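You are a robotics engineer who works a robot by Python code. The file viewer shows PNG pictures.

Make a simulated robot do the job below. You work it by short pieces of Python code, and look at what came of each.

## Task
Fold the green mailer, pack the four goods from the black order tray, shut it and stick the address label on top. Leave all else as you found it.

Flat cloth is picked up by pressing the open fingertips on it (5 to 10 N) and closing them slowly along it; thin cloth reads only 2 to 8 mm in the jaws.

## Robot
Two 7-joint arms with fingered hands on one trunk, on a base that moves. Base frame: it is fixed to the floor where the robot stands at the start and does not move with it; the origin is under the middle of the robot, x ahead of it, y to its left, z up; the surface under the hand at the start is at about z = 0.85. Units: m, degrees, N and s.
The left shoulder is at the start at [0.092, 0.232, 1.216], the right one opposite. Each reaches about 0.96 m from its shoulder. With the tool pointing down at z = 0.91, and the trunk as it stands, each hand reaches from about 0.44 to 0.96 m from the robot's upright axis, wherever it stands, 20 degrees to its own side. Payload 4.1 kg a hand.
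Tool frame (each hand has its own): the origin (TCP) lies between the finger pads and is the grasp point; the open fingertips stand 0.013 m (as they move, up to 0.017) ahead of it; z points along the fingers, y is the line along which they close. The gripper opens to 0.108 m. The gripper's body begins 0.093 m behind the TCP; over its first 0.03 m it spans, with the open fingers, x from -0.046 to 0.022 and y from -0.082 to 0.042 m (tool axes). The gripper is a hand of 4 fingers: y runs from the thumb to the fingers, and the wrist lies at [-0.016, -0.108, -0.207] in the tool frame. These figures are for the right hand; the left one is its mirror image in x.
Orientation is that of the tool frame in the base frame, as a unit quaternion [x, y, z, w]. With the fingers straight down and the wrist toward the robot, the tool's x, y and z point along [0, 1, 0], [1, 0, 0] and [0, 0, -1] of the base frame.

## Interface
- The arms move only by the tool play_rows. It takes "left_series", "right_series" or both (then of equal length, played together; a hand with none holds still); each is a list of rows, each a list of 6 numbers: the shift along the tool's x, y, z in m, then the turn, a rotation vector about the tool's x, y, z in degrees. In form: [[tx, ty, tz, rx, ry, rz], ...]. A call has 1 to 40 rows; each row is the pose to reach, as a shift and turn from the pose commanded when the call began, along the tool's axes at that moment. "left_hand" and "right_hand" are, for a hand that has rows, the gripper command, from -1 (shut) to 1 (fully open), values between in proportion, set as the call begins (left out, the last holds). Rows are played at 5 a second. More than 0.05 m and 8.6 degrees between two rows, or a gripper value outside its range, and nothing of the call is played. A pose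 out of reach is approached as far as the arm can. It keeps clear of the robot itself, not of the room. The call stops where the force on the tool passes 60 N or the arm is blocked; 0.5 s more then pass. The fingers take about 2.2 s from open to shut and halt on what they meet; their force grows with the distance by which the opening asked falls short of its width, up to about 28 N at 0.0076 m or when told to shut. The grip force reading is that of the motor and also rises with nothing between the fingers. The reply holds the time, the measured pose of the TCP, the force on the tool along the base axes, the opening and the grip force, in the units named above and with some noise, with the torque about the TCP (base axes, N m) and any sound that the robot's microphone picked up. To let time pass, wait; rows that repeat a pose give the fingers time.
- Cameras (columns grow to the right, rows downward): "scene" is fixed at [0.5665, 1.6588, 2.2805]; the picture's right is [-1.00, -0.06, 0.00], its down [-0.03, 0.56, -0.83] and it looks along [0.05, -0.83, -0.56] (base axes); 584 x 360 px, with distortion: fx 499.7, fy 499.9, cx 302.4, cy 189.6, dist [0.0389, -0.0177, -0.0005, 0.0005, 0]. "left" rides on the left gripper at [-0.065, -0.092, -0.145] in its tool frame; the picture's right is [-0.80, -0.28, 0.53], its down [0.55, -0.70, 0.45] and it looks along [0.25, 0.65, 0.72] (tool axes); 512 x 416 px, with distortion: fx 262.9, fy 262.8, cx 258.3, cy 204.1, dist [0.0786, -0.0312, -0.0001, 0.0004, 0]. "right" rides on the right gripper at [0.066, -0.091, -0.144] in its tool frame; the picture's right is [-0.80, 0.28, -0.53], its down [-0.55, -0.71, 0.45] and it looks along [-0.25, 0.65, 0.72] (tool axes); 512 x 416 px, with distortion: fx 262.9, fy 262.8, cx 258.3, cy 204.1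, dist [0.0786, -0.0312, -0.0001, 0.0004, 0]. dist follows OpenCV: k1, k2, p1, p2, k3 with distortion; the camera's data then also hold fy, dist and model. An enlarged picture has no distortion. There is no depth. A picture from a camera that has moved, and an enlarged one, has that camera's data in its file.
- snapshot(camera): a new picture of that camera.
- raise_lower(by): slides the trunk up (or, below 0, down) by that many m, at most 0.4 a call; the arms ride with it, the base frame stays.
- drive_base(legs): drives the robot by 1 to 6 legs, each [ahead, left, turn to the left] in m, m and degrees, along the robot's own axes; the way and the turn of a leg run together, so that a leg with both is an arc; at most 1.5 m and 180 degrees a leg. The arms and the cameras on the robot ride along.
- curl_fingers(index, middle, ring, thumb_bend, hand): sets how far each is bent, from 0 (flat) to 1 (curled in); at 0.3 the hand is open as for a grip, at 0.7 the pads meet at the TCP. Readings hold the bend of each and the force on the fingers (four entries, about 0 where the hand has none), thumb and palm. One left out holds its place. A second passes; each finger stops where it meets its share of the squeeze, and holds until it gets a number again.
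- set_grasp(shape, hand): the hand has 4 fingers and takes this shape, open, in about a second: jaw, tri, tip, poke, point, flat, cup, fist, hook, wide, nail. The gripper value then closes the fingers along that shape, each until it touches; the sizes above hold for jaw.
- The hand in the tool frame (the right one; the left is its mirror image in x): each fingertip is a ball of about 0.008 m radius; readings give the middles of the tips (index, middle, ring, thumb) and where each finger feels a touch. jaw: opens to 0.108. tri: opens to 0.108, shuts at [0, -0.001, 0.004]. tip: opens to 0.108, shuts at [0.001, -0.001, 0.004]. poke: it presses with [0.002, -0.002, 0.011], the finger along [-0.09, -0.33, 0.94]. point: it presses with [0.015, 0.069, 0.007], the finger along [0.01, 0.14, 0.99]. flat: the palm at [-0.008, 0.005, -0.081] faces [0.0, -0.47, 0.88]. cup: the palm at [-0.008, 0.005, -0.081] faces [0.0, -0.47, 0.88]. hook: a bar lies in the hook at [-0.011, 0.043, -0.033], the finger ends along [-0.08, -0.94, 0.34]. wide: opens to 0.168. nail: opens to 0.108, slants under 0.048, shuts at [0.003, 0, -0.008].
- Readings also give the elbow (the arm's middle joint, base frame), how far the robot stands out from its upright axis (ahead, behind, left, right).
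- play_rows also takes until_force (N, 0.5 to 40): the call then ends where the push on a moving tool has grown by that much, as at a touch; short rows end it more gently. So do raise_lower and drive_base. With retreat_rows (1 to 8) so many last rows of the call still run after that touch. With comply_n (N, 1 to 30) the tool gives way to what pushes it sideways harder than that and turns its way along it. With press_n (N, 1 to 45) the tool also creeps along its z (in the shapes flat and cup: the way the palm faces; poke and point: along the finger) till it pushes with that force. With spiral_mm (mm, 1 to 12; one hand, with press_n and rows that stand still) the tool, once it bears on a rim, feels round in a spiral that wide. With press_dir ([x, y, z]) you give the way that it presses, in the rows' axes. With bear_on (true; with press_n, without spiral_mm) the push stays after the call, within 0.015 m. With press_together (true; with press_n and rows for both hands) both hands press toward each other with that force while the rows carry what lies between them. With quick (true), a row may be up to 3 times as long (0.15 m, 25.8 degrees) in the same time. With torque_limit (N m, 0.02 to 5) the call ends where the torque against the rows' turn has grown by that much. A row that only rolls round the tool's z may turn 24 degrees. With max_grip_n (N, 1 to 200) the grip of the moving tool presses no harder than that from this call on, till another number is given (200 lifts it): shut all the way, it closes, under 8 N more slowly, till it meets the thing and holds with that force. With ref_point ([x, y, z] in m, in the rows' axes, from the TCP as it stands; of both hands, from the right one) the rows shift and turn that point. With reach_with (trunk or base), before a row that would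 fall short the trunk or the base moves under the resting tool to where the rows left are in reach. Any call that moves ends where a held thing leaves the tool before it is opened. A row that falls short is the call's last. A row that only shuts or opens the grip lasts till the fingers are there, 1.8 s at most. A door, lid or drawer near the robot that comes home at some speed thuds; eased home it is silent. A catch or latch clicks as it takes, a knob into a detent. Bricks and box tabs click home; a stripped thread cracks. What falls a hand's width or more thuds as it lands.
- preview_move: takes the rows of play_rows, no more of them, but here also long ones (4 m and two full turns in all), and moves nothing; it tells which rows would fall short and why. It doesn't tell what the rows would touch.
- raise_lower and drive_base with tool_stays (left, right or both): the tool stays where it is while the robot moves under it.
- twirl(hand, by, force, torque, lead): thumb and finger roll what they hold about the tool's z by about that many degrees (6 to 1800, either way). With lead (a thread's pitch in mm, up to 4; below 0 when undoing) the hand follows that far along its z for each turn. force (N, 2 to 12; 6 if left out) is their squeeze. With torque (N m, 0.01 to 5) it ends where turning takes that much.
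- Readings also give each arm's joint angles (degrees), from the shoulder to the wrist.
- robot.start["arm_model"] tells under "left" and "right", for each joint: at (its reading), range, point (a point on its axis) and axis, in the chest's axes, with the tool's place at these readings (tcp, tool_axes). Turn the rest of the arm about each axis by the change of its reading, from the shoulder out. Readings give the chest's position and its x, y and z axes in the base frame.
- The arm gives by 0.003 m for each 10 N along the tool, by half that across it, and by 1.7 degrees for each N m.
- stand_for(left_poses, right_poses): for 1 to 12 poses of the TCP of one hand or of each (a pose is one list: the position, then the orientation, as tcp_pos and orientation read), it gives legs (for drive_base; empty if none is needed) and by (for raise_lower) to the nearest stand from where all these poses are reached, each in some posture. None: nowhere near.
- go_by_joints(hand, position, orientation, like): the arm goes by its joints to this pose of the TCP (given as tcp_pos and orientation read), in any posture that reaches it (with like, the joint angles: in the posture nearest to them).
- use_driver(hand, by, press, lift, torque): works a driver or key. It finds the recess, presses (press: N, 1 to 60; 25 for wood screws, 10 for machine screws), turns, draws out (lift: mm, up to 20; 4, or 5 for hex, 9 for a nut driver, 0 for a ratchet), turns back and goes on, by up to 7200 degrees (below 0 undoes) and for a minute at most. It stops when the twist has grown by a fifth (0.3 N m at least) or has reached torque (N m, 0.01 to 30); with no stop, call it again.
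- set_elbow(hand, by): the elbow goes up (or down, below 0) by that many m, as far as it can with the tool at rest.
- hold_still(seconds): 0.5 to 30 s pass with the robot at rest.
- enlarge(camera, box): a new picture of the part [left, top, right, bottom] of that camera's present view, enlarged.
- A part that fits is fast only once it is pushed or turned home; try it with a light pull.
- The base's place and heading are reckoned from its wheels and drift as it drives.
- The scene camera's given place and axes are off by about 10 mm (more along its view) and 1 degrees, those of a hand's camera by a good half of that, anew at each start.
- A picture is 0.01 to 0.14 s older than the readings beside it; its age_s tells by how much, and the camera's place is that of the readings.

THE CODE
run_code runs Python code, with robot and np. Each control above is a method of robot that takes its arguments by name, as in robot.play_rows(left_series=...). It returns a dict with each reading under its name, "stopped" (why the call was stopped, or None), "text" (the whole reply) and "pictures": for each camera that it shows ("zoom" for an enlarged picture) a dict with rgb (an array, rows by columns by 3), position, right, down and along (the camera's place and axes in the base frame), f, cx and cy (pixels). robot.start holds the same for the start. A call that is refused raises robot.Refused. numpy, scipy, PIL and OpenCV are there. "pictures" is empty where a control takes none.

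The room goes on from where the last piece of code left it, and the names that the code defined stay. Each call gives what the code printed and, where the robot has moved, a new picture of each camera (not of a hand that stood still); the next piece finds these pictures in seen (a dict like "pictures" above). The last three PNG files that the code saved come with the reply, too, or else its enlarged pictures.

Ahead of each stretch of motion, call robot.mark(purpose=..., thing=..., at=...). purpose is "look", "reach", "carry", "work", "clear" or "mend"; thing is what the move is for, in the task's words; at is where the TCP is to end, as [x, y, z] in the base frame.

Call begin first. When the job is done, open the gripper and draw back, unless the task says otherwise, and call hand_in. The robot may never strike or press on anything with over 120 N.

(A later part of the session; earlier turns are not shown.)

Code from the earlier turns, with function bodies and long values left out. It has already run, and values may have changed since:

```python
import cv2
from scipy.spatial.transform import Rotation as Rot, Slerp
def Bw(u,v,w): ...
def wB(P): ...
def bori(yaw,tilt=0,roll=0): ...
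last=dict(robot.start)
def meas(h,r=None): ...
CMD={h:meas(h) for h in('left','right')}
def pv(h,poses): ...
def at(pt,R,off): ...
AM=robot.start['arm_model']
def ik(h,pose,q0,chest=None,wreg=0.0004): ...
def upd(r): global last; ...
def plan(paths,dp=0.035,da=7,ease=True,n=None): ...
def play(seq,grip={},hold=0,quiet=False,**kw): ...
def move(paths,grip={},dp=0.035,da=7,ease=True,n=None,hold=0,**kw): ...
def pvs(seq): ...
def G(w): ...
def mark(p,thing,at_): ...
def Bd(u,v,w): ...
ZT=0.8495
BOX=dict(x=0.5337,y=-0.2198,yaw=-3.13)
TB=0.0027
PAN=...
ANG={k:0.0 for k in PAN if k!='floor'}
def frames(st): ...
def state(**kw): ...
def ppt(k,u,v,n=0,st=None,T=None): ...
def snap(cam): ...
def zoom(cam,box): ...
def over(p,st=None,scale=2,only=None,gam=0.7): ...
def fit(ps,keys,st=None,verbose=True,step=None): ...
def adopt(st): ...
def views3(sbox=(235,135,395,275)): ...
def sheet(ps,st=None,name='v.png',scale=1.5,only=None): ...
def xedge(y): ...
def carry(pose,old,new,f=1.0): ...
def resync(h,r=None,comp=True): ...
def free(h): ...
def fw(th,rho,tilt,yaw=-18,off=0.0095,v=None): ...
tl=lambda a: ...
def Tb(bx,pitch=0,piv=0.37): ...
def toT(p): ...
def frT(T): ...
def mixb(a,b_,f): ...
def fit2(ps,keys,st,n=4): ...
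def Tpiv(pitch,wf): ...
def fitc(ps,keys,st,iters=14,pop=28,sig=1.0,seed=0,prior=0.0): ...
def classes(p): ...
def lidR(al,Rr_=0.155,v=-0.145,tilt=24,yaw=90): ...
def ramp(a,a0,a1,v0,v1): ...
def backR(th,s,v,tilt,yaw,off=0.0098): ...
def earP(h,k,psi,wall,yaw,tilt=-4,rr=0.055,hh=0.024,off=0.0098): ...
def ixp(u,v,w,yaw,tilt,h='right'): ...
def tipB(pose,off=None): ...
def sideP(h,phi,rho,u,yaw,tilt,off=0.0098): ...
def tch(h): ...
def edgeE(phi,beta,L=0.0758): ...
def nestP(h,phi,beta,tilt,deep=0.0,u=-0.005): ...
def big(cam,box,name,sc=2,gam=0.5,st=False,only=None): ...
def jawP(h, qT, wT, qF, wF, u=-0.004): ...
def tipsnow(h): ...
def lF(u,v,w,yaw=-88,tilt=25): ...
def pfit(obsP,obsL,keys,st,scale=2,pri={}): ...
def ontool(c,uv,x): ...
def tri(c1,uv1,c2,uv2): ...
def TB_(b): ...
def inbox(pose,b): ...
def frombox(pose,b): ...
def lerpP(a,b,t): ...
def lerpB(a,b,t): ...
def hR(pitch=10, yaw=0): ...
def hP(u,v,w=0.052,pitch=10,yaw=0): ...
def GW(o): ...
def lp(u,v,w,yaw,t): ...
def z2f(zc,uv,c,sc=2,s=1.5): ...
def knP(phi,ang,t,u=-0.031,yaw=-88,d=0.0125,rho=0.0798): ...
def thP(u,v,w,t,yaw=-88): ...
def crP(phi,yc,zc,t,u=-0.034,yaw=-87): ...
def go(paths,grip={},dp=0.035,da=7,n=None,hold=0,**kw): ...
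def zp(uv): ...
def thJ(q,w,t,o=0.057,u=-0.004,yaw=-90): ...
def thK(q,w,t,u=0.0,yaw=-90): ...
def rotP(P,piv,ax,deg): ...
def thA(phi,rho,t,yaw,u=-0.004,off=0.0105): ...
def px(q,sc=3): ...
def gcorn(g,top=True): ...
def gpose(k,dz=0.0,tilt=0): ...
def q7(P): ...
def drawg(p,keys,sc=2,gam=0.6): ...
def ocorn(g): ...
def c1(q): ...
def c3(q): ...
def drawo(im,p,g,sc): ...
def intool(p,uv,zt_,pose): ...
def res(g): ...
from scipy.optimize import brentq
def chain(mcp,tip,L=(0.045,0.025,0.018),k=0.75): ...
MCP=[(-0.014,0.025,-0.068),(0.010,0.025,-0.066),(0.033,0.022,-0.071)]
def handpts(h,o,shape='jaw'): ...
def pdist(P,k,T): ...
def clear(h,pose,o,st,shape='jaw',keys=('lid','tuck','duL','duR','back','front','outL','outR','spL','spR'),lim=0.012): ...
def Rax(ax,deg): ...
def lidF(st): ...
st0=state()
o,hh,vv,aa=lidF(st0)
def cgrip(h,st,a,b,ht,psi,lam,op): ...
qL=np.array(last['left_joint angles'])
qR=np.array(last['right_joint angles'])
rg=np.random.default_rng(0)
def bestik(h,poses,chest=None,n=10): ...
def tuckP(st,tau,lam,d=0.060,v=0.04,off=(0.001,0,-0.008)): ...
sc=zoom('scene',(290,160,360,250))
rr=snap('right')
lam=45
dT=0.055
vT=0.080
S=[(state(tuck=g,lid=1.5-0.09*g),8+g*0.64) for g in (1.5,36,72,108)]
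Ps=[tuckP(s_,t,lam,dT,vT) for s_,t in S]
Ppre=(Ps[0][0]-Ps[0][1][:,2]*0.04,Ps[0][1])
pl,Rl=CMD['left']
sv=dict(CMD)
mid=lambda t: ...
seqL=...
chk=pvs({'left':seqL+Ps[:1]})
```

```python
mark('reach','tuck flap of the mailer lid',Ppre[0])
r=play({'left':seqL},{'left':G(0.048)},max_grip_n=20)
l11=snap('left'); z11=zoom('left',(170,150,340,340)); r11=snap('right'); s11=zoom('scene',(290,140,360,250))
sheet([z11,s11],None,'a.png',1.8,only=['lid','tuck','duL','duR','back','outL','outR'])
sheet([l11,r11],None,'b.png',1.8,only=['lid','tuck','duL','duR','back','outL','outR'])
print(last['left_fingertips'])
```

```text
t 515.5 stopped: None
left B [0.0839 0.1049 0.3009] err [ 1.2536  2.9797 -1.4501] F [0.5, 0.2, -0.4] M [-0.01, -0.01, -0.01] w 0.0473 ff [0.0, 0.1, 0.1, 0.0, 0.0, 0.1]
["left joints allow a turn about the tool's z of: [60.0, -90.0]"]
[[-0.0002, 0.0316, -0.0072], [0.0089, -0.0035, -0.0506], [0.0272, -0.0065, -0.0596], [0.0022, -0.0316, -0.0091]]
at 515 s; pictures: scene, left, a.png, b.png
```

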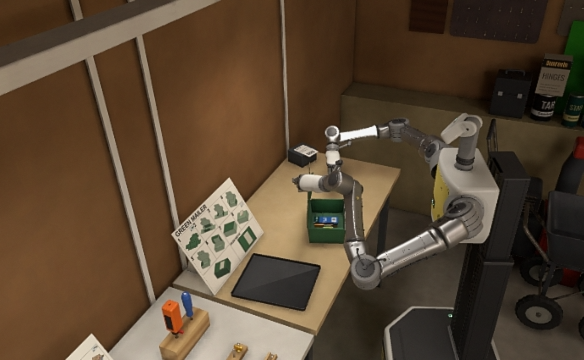

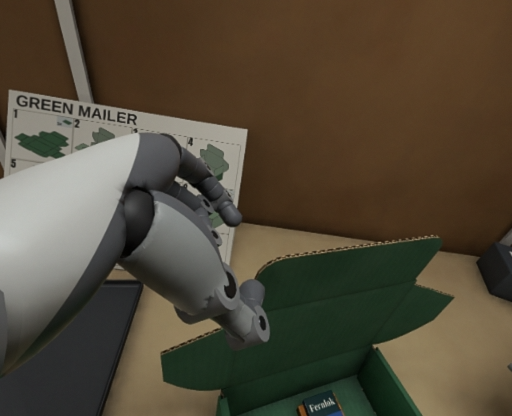

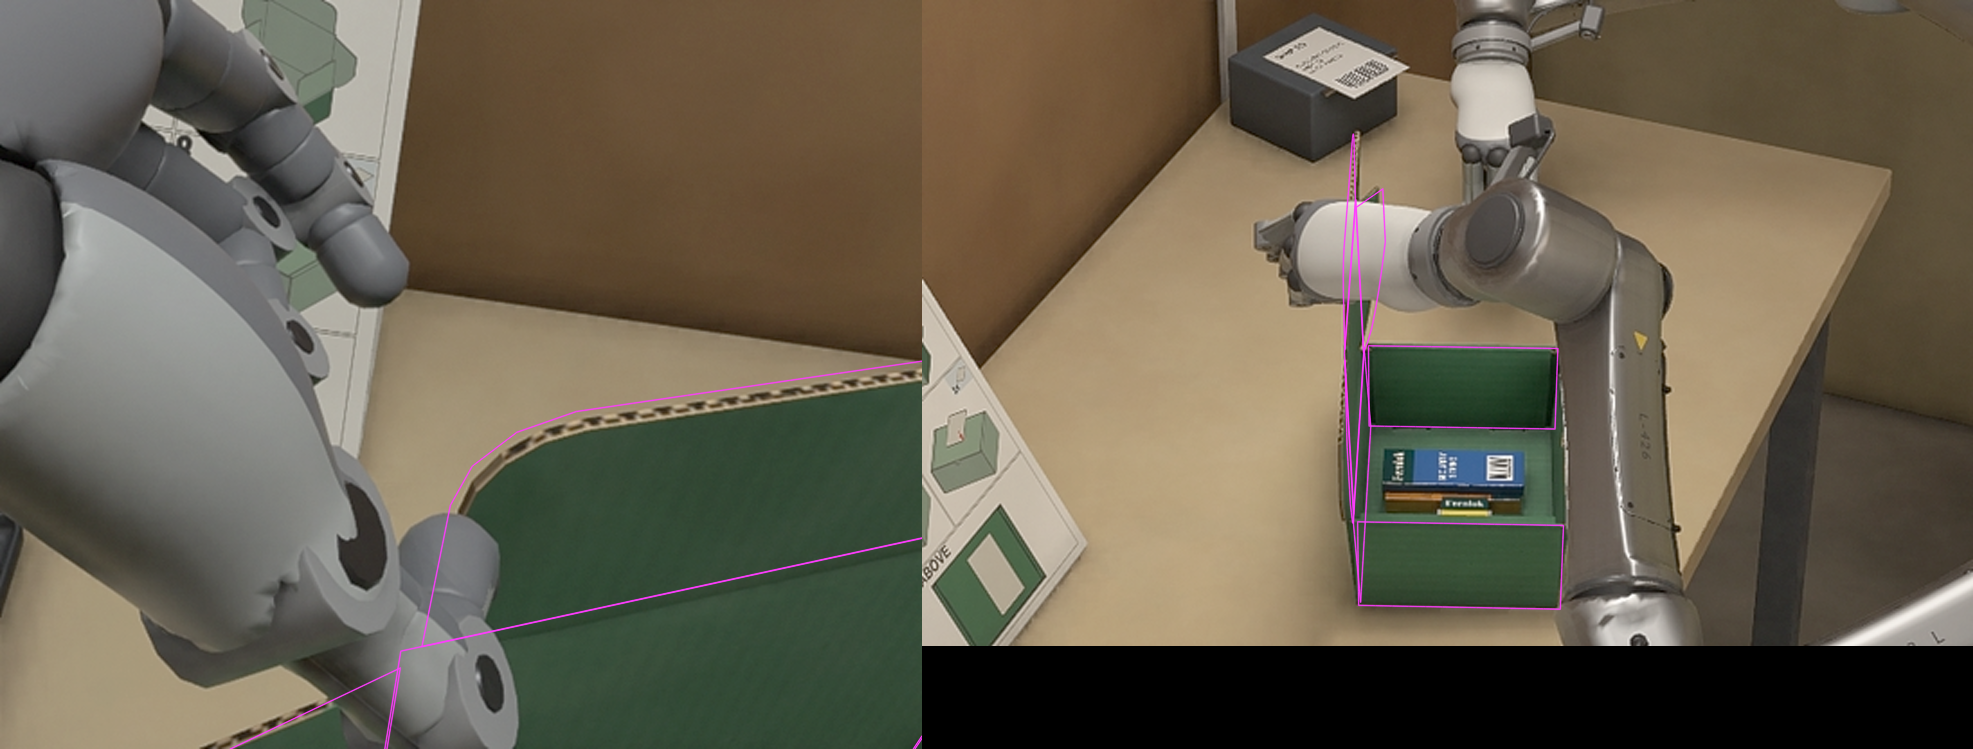

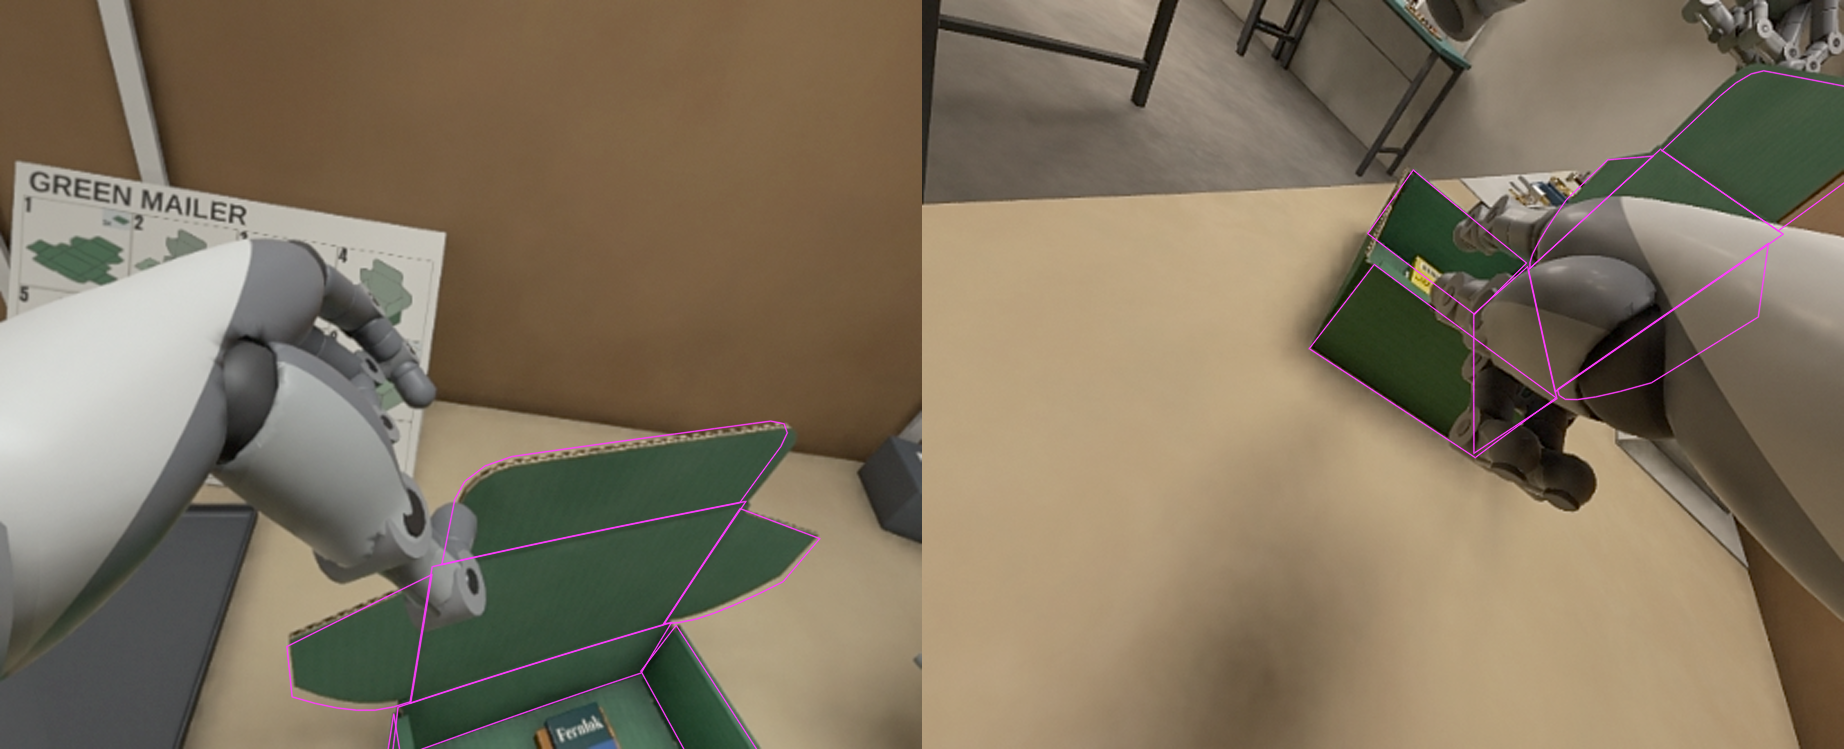

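```python
CMD['left']=(meas('left')[0],CMD['left'][1])
ANG['tuck']=3.0; ANG['lid']=2.0
P0=tuckP(state(),9,lam,0.054,0.079)
mark('reach','tuck flap of the mailer lid',P0[0])
r=move({'left':[P0]},{'left':G(0.026)},n=5)
r=play({'left':[P0]},{'left':-1},hold=4,max_grip_n=20)
print(last['left_fingertips'],last.get('left_touch'),last['left_finger_force'])
z11=zoom('left',(170,150,340,340)); s11=zoom('scene',(290,140,360,250))
sheet([z11,s11],None,'a.png',1.8,only=['lid','tuck','duL','duR','back','outL','outR'])
```

```text
t 516.9 stopped: None
left B [0.0829 0.071  0.2739] err [-0.5234 -1.636   0.4526] F [-0.1, -0.6, 1.1] M [0.02, -0.01, -0.02] w 0.0238 ff [0.0, 0.1, 0.0, 0.0, 0.1, 0.0]
["left joints allow a turn about the tool's z of: [60.0, -90.0]"]
t 519.0 stopped: None
left B [0.0832 0.0707 0.2738] err [-0.2234 -1.936   0.3526] F [-0.2, -1.3, 0.5] M [0.01, 0.13, -0.01] w 0.0 ff [17.5, 0.1, 0.0, 0.0, 18.4, 0.0]
["left joints allow a turn about the tool's z of: [60.0, -90.0]"]
[[-0.0024, 0.008, -0.0075], [0.0106, -0.0036, -0.0604], [0.0268, -0.0062, -0.0687], [-0.0021, -0.0068, -0.0088]] [[-0.0028, 0.0023, -0.0083], None, None, [0.0022, -0.0011, -0.0018]] 20.4
at 519 s; pictures: scene, left, a.png
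```

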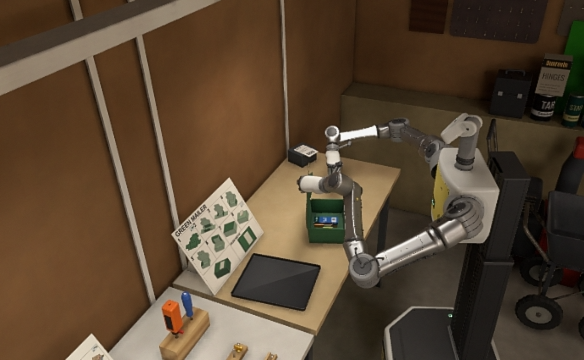

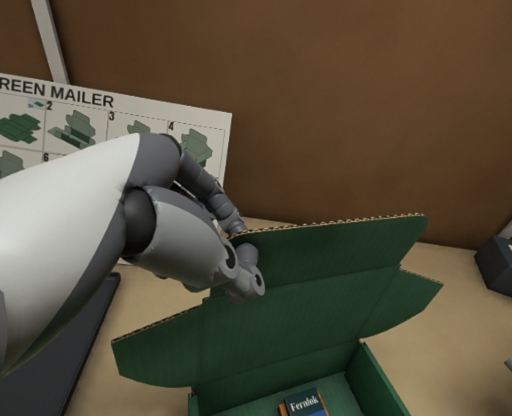

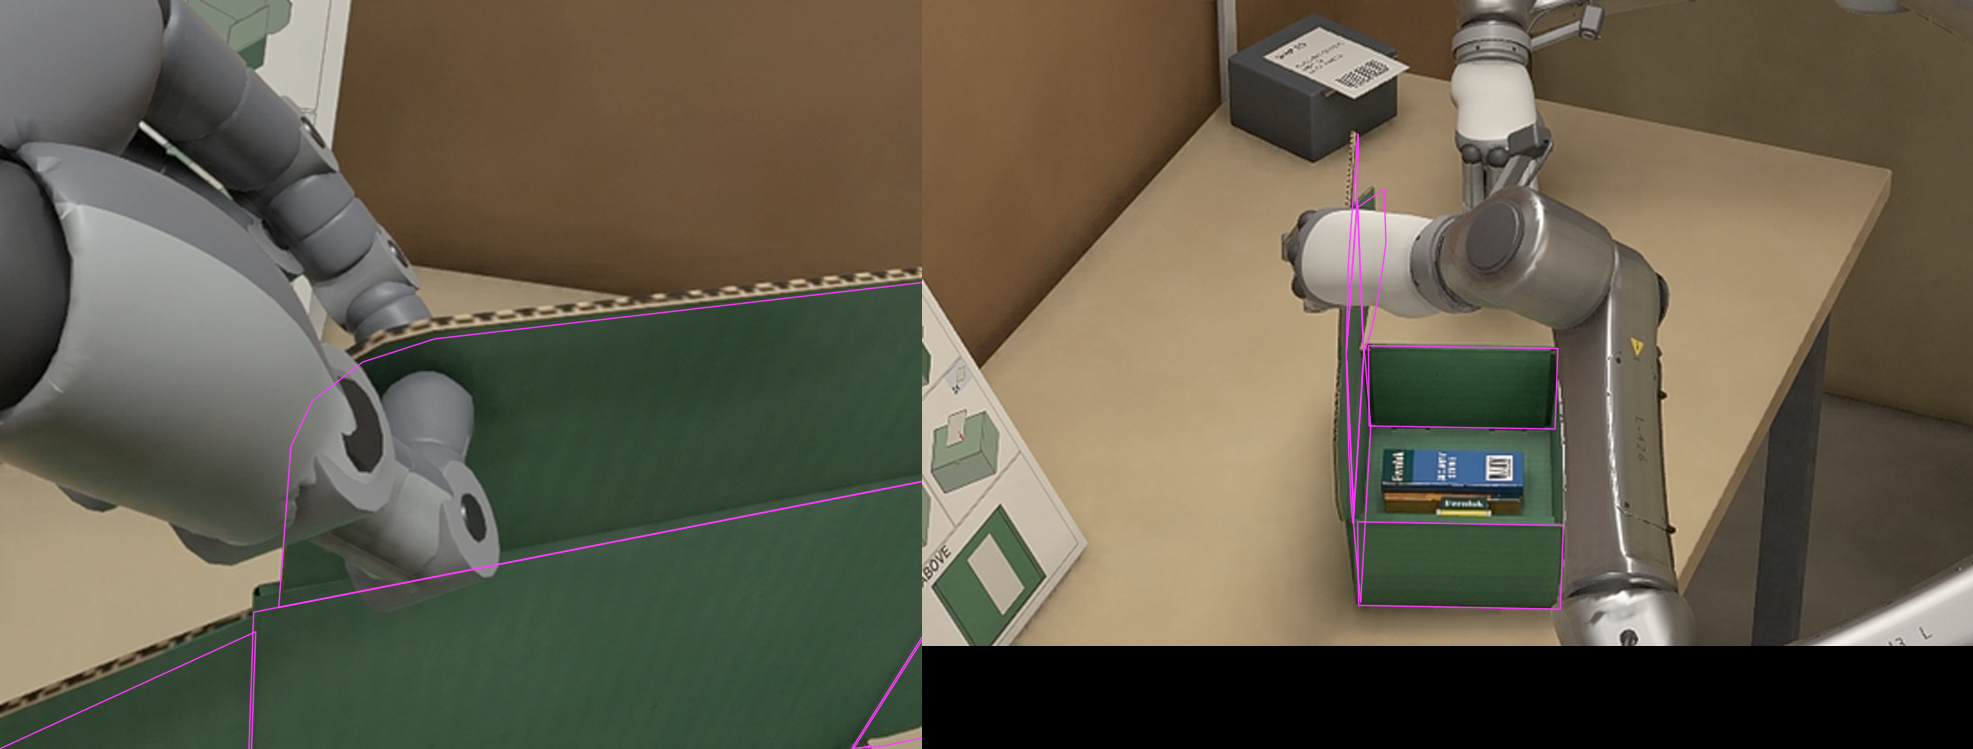

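```python
def tkS(g): return state(tuck=g,lid=2-0.11*g)
def tkP(g): return tuckP(tkS(g),9+max(0,g-12)*0.72,lam,0.054,0.079)
mark('work','tuck flap of the mailer lid, creased',tkP(108)[0])
r=move({'left':[tkP(g) for g in (12,24,36,48,60)]},dp=0.02,da=6)
print(last['left_fingertips'],last.get('left_touch'),last['left_finger_force'])
z11=snap('left'); s11=zoom('scene',(290,140,360,250)); r11=snap('right')
sheet([z11,s11],tkS(60),'a.png',1.8,only=['lid','tuck','duL','duR','back','outL','outR'])
```

```text
t 521.1 stopped: None
left B [0.0588 0.0716 0.2562] err [-2.8371 -1.036   3.511 ] F [-1.2, 2.1, 7.5] M [0.0, 0.04, 0.02] w 0.0 ff [21.0, 0.1, 0.1, 0.1, 17.2, 0.0]
["left joints allow a turn about the tool's z of: [330.0, -80.0]"]
[[-0.0024, 0.008, -0.0075], [0.0083, -0.0021, -0.0643], [0.0266, -0.0054, -0.0708], [-0.0025, -0.0052, -0.0088]] [[-0.0028, 0.0038, -0.0071], None, None, [-0.0006, 0.001, -0.0046]] 20.0
at 521 s; pictures: scene, left, a.png
```

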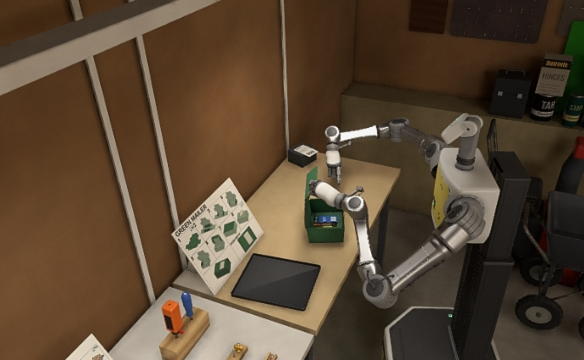

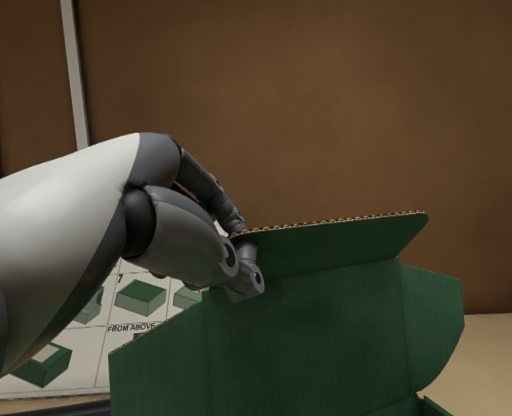

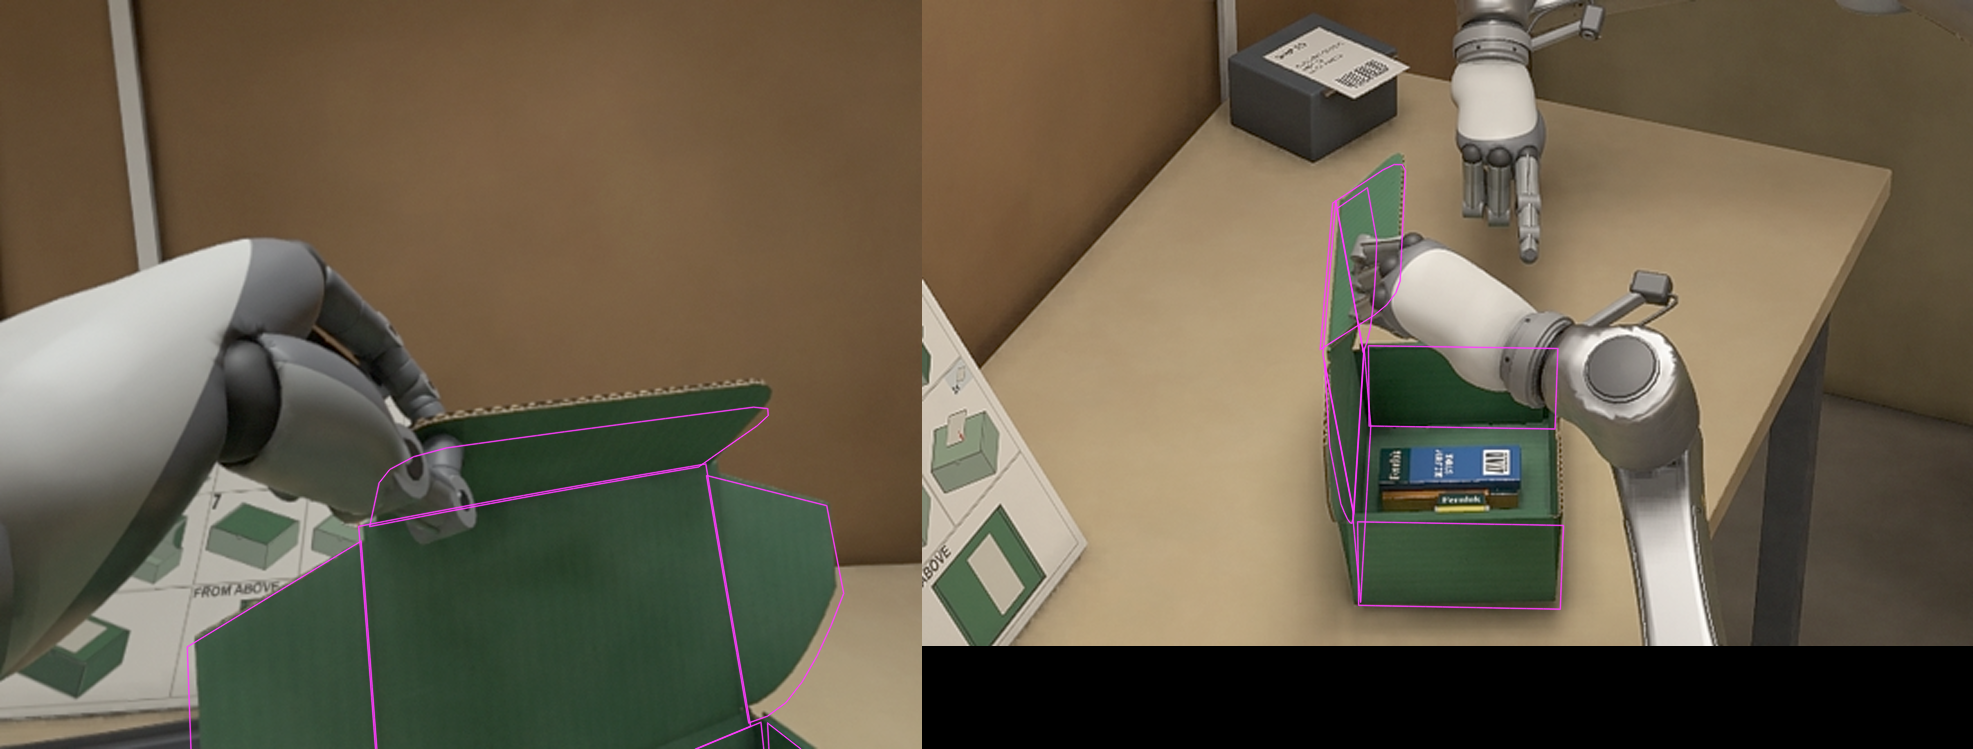

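```python
def tkS(g): return state(tuck=g,lid=np.interp(g,[60,75,115],[-4.6,2.5,4.0]))
def tkP(g): return tuckP(tkS(g),np.interp(g,[60,112],[43.6,92]),lam,0.054,0.079)
Pq=[tkP(g) for g in (68,78,90,100,108)]
print(pv('left',Pq).split('\n')[0]); print([clear('left',P,0.0,tkS(g),'nail',keys=('lid','duL','outL','spL','front')) for P,g in zip(Pq,(68,78,90,100,108))])
r=move({'left':Pq},dp=0.02,da=6)
print(last['left_fingertips'],last.get('left_touch'),last['left_finger_force'])
z11=snap('left'); s11=zoom('scene',(290,140,360,250)); r11=snap('right')
sheet([z11,s11],tkS(104),'a.png',1.8,only=['lid','tuck','duL','duR','back','outL','outR'])
sheet([r11],tkS(104),'b.png',2,only=['lid','tuck','duL','duR','back','outL','outR'])
```

```text
every row is in reach
[{}, {}, {}, {}, {}]
t 523.6 stopped: None
left B [0.0325 0.0706 0.2133] err [-0.82   -2.036   5.9452] F [-1.4, 0.7, 7.8] M [-0.03, -0.16, 0.02] w 0.0 ff [22.6, 0.1, 0.0, 0.0, 15.7, 0.0]
["left joints allow a turn about the tool's z of: [200.0, -50.0]"]
[[-0.0031, 0.0092, -0.007], [0.0083, -0.0021, -0.0643], [0.0266, -0.0054, -0.0708], [-0.0025, -0.0052, -0.0088]] [[0.0009, 0.0044, -0.0023], None, None, [-0.0035, 0.0015, -0.0092]] 20.1
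at 524 s; pictures: scene, left, a.png, b.png
```

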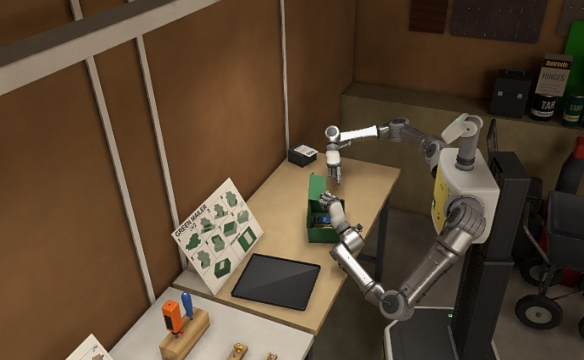

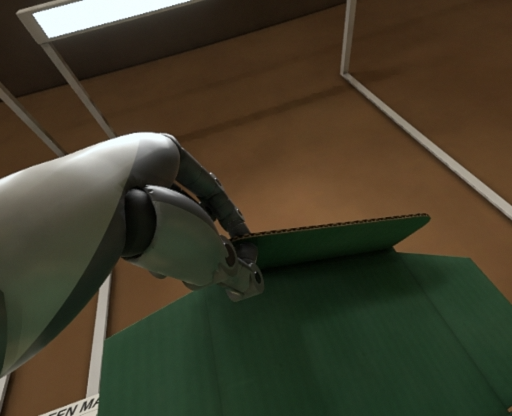

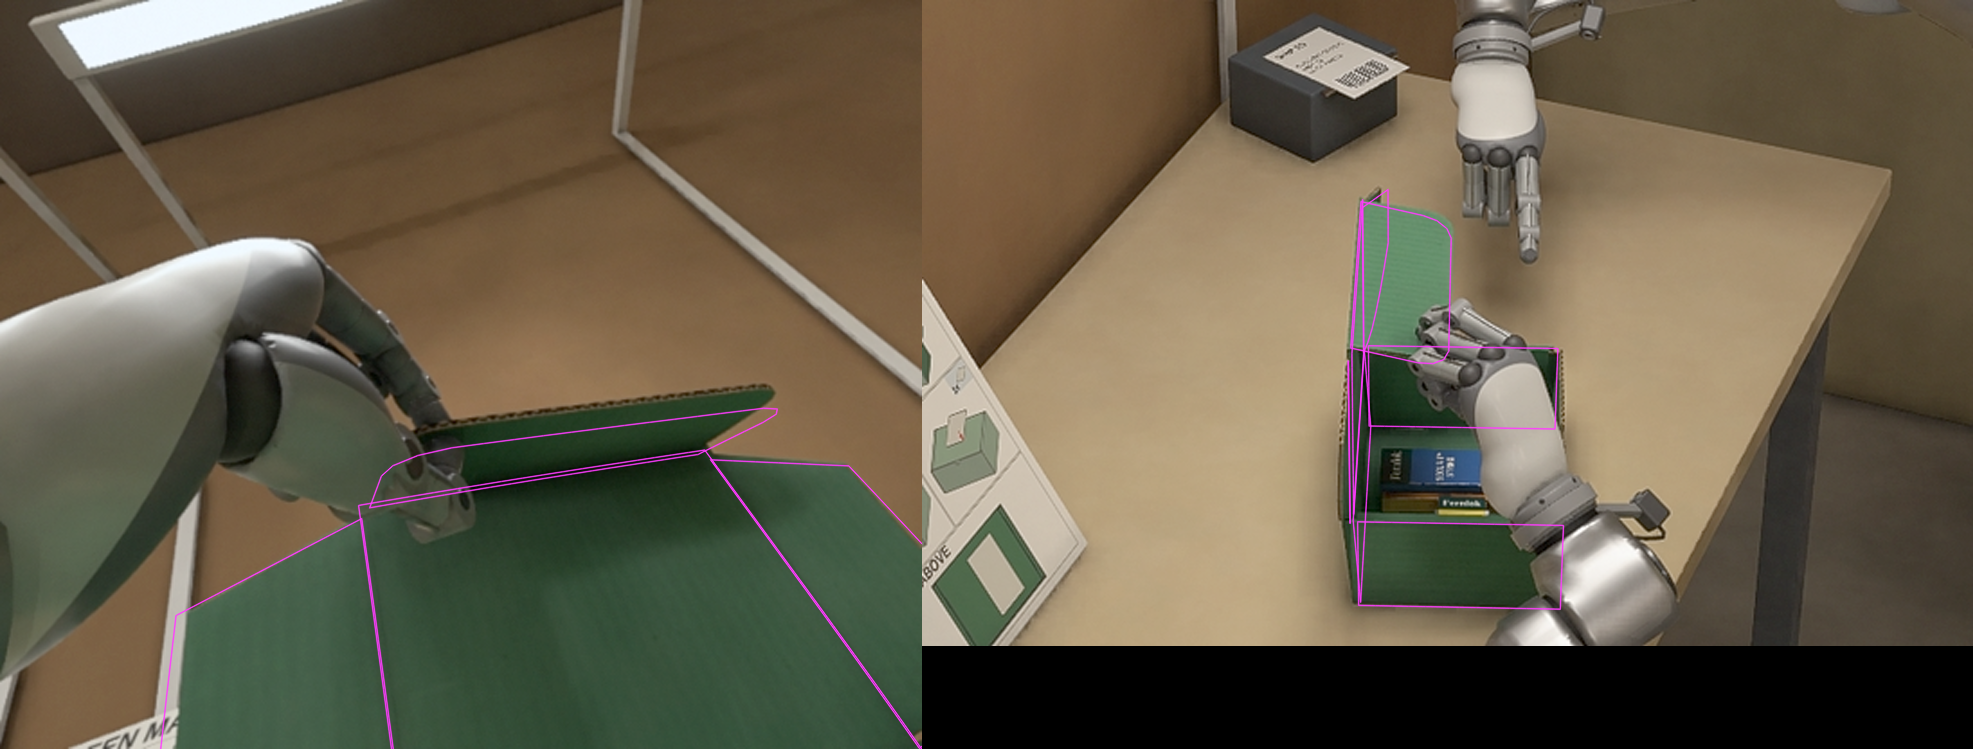

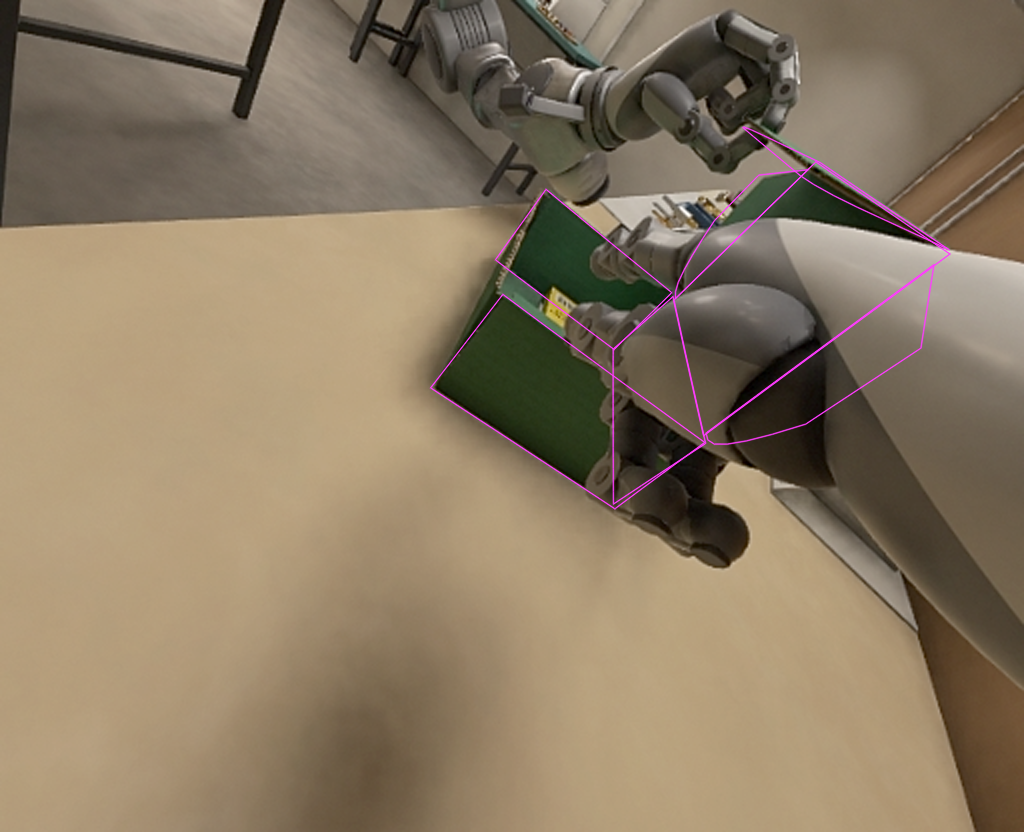

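```python
def tkS2(g): return state(tuck=g,lid=2.0)
def tkP2(g): return tuckP(tkS2(g),np.interp(g,[45,100],[40,84]),lam,0.054,0.079)
mark('clear','tuck flap of the mailer lid',tkP2(48)[0])
r=move({'left':[tkP2(g) for g in (90,75,60,50)]},dp=0.02,da=7.5)
Pb_=CMD['left']; zb=Pb_[1][:,2]
Pout=(Pb_[0]-zb*0.05+[0.0,0.03,0.0],lerpP(Pb_,cgrip('left',state(),0,0.076,0.10,38,45,0.075),0.15)[1])
sq={'left':[Pb_,Pb_]+plan({'left':[(Pb_[0]-zb*0.03,Pb_[1]),Pout]},0.025,7)['left']}
r=play(sq,{'left':G(0.045)})
z11=snap('left'); s11=zoom('scene',(290,140,360,250)); r11=snap('right')
sheet([z11,s11],tkS2(45),'a.png',1.8,only=['lid','tuck','duL','duR','back','outL','outR'])
```

```text
t 525.8 stopped: None
left B [0.0479 0.0705 0.2554] err [ 0.8425 -2.136  -1.1757] F [-0.5, 0.9, 0.3] M [-0.04, 0.08, 0.04] w 0.0 ff [17.1, 0.1, 0.1, 0.0, 18.2, 0.0]
["left joints allow a turn about the tool's z of: [330.0, -80.0]"]
t 529.1 stopped: None
left B [0.0218 0.1357 0.2822] err [-0.6976 -2.2914  0.1918] F [-0.8, -0.1, 0.7] M [-0.02, 0.0, 0.01] w 0.0447 ff [0.1, 0.0, 0.0, 0.1, 0.1, 0.0]
["left joints allow a turn about the tool's z of: [340.0, -90.0]"]
at 529 s; pictures: scene, left, a.png
```

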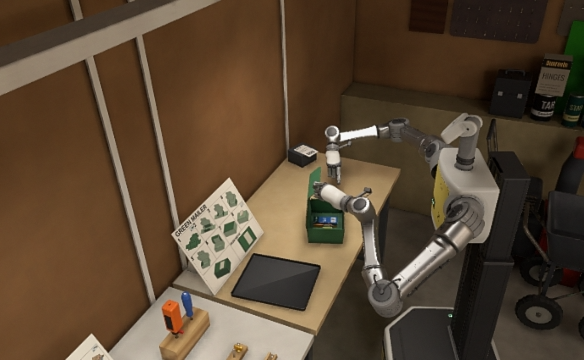

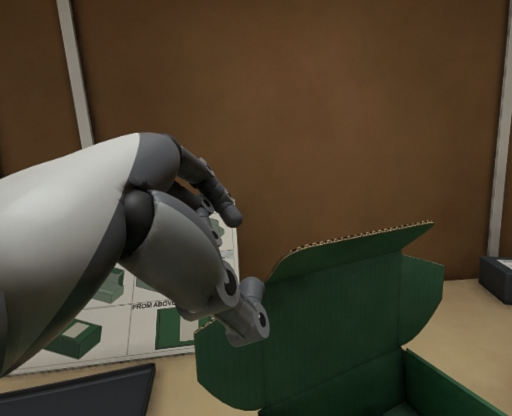

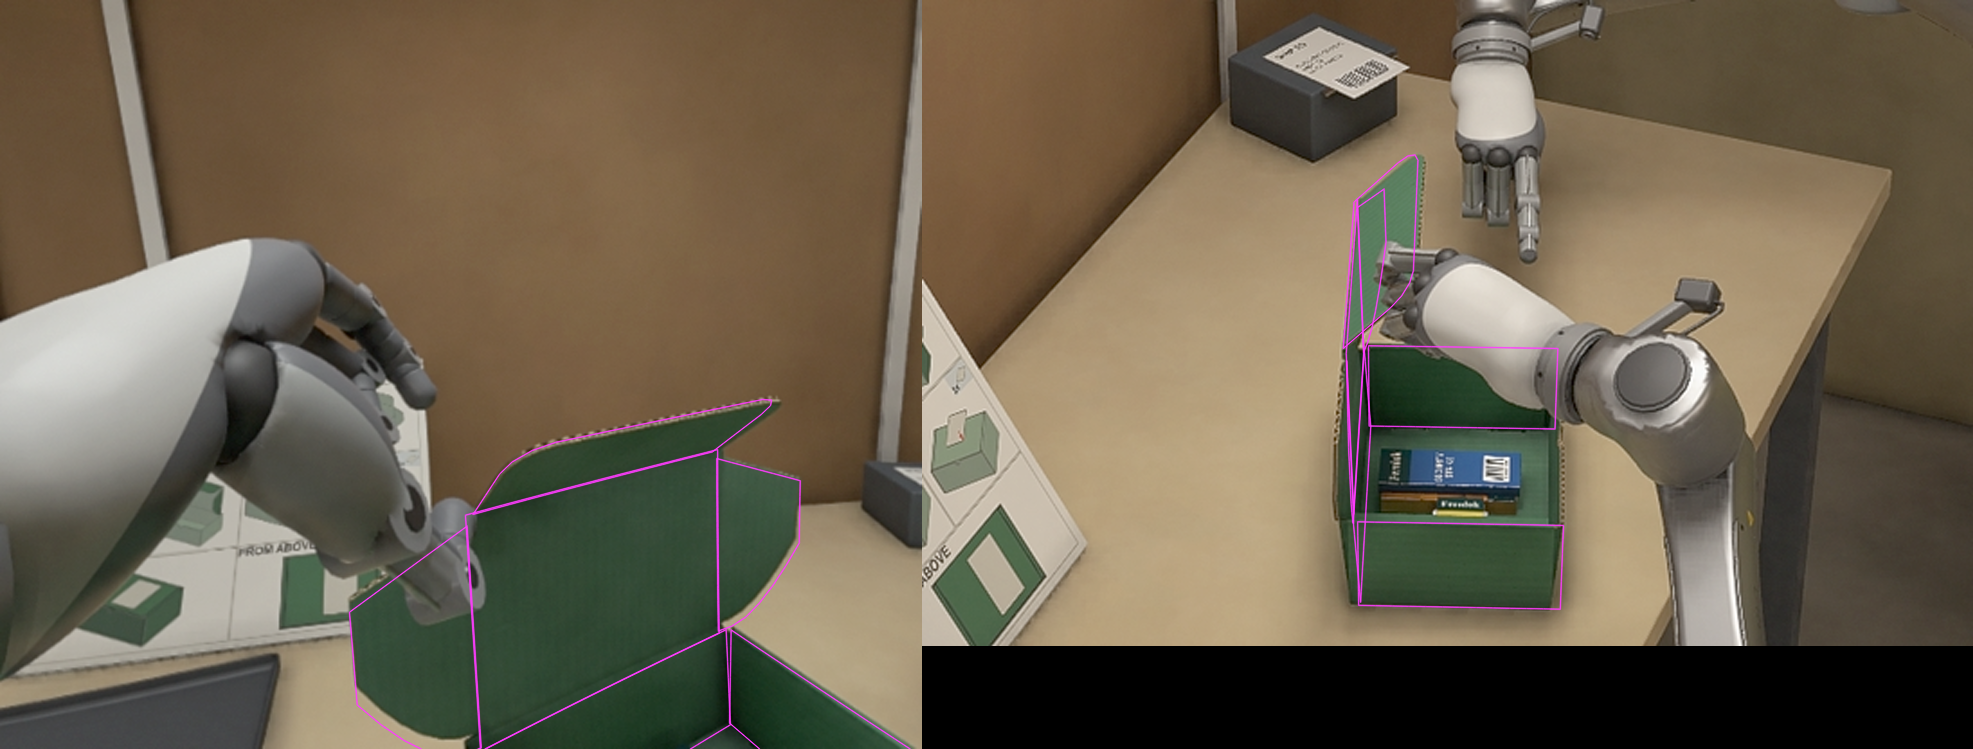

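```python
ANG['tuck']=47; BOX['x']=0.567; BOX['yaw']=-0.5
print(clear('left',CMD['left'],0.108,state(),lim=0.025),clear('right',CMD['right'],0.108,state(),lim=0.025))
PSI,LAM,OP,HT=38,42,0.076,0.098
def cg(h,st,a,b,ht=None,psi=None,lam=None,op=None): return cgrip(h,st,a,b,HT if ht is None else ht,PSI if psi is None else psi,LAM if lam is None else lam,OP if op is None else op)
def edge(h,st,phi,extra=0.0):
    s_=0.0692; return cg(h,st,s_*np.sin(np.radians(phi)),s_*np.cos(np.radians(phi))+0.0066+extra)
pre={'left':edge('left',state(),3,0.02),'right':edge('right',state(),13,0.02)}
paths={'left':[(lerpP(CMD['left'],pre['left'],0.45)[0]+[0,0.045,0.02],lerpP(CMD['left'],pre['left'],0.45)[1]),(pre['left'][0]+[0,0.02,0.015],lerpP(CMD['left'],pre['left'],0.9)[1]),pre['left']],
       'right':[(lerpP(CMD['right'],pre['right'],0.5)[0]+[0,-0.03,0.03],lerpP(CMD['right'],pre['right'],0.55)[1]),(pre['right'][0]+[0,-0.025,0.01],lerpP(CMD['right'],pre['right'],0.9)[1]),pre['right']]}
sq=plan(paths,0.035,7.5)
for h in sq:
    print(h,len(sq[h]),[c for c in (clear(h,P,0.1 if i<4 else OP,state(),lim=0.015) for i,P in enumerate(sq[h])) if c])
    later=[edge(h,state(),p) for p in (15,40,60)]+[cg(h,state(),0.06,0.006)]+[cg(h,state(back=91,lid=t),0.06,0.006) for t in (15,30,48)]
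    t=pv(h,sq[h]+later); print(t.split('\n')[0])
    b_=bestik(h,sq[h]+later,n=1); print(b_[1:3]); print(b_[3][[len(sq[h])-1,-4,-1]].round())
```

```text
{} {}
left 11 []
every row is in reach
(np.float64(0.03940203342219474), np.float64(12.983927448952329))
[[ 70.  43. -55.  84. 115. -52.  21.]
 [ 73.  41. -62.  97. 103. -41.  39.]
 [ 41.  36. -57. 124.  22. -37.  45.]]
right 11 [{'ix/duR': 13.6}, {'ixT/duR': 7.8}]
every row is in reach
(np.float64(0.0188447282543045), np.float64(9.569384957683894))
[[ 59.  60. -54.  46. -41.  85. 150.]
 [ 53.  64. -51.  71. -43.  70. 162.]
 [ 12.  65. -20. 104. -51.  38. 121.]]
at 529 s; pictures: scene
```

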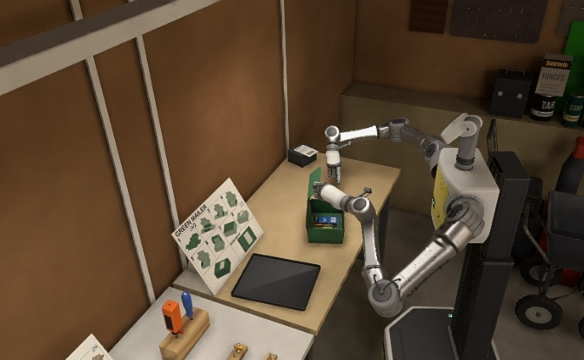

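```python
paths['right']=[(lerpP(CMD['right'],pre['right'],0.45)[0]+[0,-0.055,0.03],lerpP(CMD['right'],pre['right'],0.55)[1]),(pre['right'][0]+[0,-0.035,0.01],lerpP(CMD['right'],pre['right'],0.9)[1]),pre['right']]
sq=plan(paths,0.035,7.5)
for h in sq: print(h,len(sq[h]),[c for c in (clear(h,P,0.1 if i<4 else OP,state(),lim=0.015) for i,P in enumerate(sq[h])) if c])
robot.mark(purpose='reach',thing='dust flaps of the mailer lid',at=[float(x) for x in pre['left'][0]])
for h in ('left','right'):
    r=upd(robot.set_grasp(shape='jaw',hand=h)); print(h,r['stopped'],last[h+'_grip_width'])
r=play(sq,{'left':G(OP),'right':G(OP)},max_grip_n=200)
for h in sq: print(h,last[h+'_fingertips'],last[h+'_joint angles'])
l12=snap('left'); r12=snap('right'); s12=zoom('scene',(270,140,360,250))
sheet([l12,r12],None,'a.png',1.9,only=['lid','tuck','duL','duR','back','outL','outR'])
sheet([s12],None,'b.png',2.5,only=['lid','tuck','duL','duR','back','outL','outR'])
```

```text
left 11 []
right 11 []
left None 0.1045
right None 0.1015
t 533.7 stopped: None
left B [0.114  0.1675 0.184 ] err [-0.5813 -1.5206  1.7504] F [-0.6, 0.0, -0.7] M [0.0, 0.0, -0.01] w 0.0762 ff [0.0, 0.0, 0.0, 0.0, 0.0, 0.0]
right B [ 0.1025 -0.1699  0.1821] err [-0.2055 -2.5619 -0.4623] F [0.5, 0.0, 0.5] M [0.02, -0.01, -0.01] w 0.0781 ff [0.0, 0.0, 0.0, 0.0, 0.1, 0.0]
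["left joints allow a turn about the tool's z of: [70.0, -130.0]", "right joints allow a turn about the tool's z of: [20.0, -30.0]"]
left [[-0.0088, 0.0445, 0.0041], [0.0098, 0.0451, 0.0038], [0.0283, 0.0469, -0.0006], [0.0047, -0.0465, 0.0033]] [74.8, 46.7, -63.3, 85.8, 122.5, -46.5, 18.0]
right [[0.0091, 0.0464, 0.0045], [-0.0101, 0.0459, 0.0042], [-0.0274, 0.0461, 0.0003], [-0.0051, -0.0457, 0.0033]] [57.9, 61.2, -53.4, 48.2, -40.0, 84.1, 150.9]
at 534 s; pictures: scene, right, left, a.png, b.png
```

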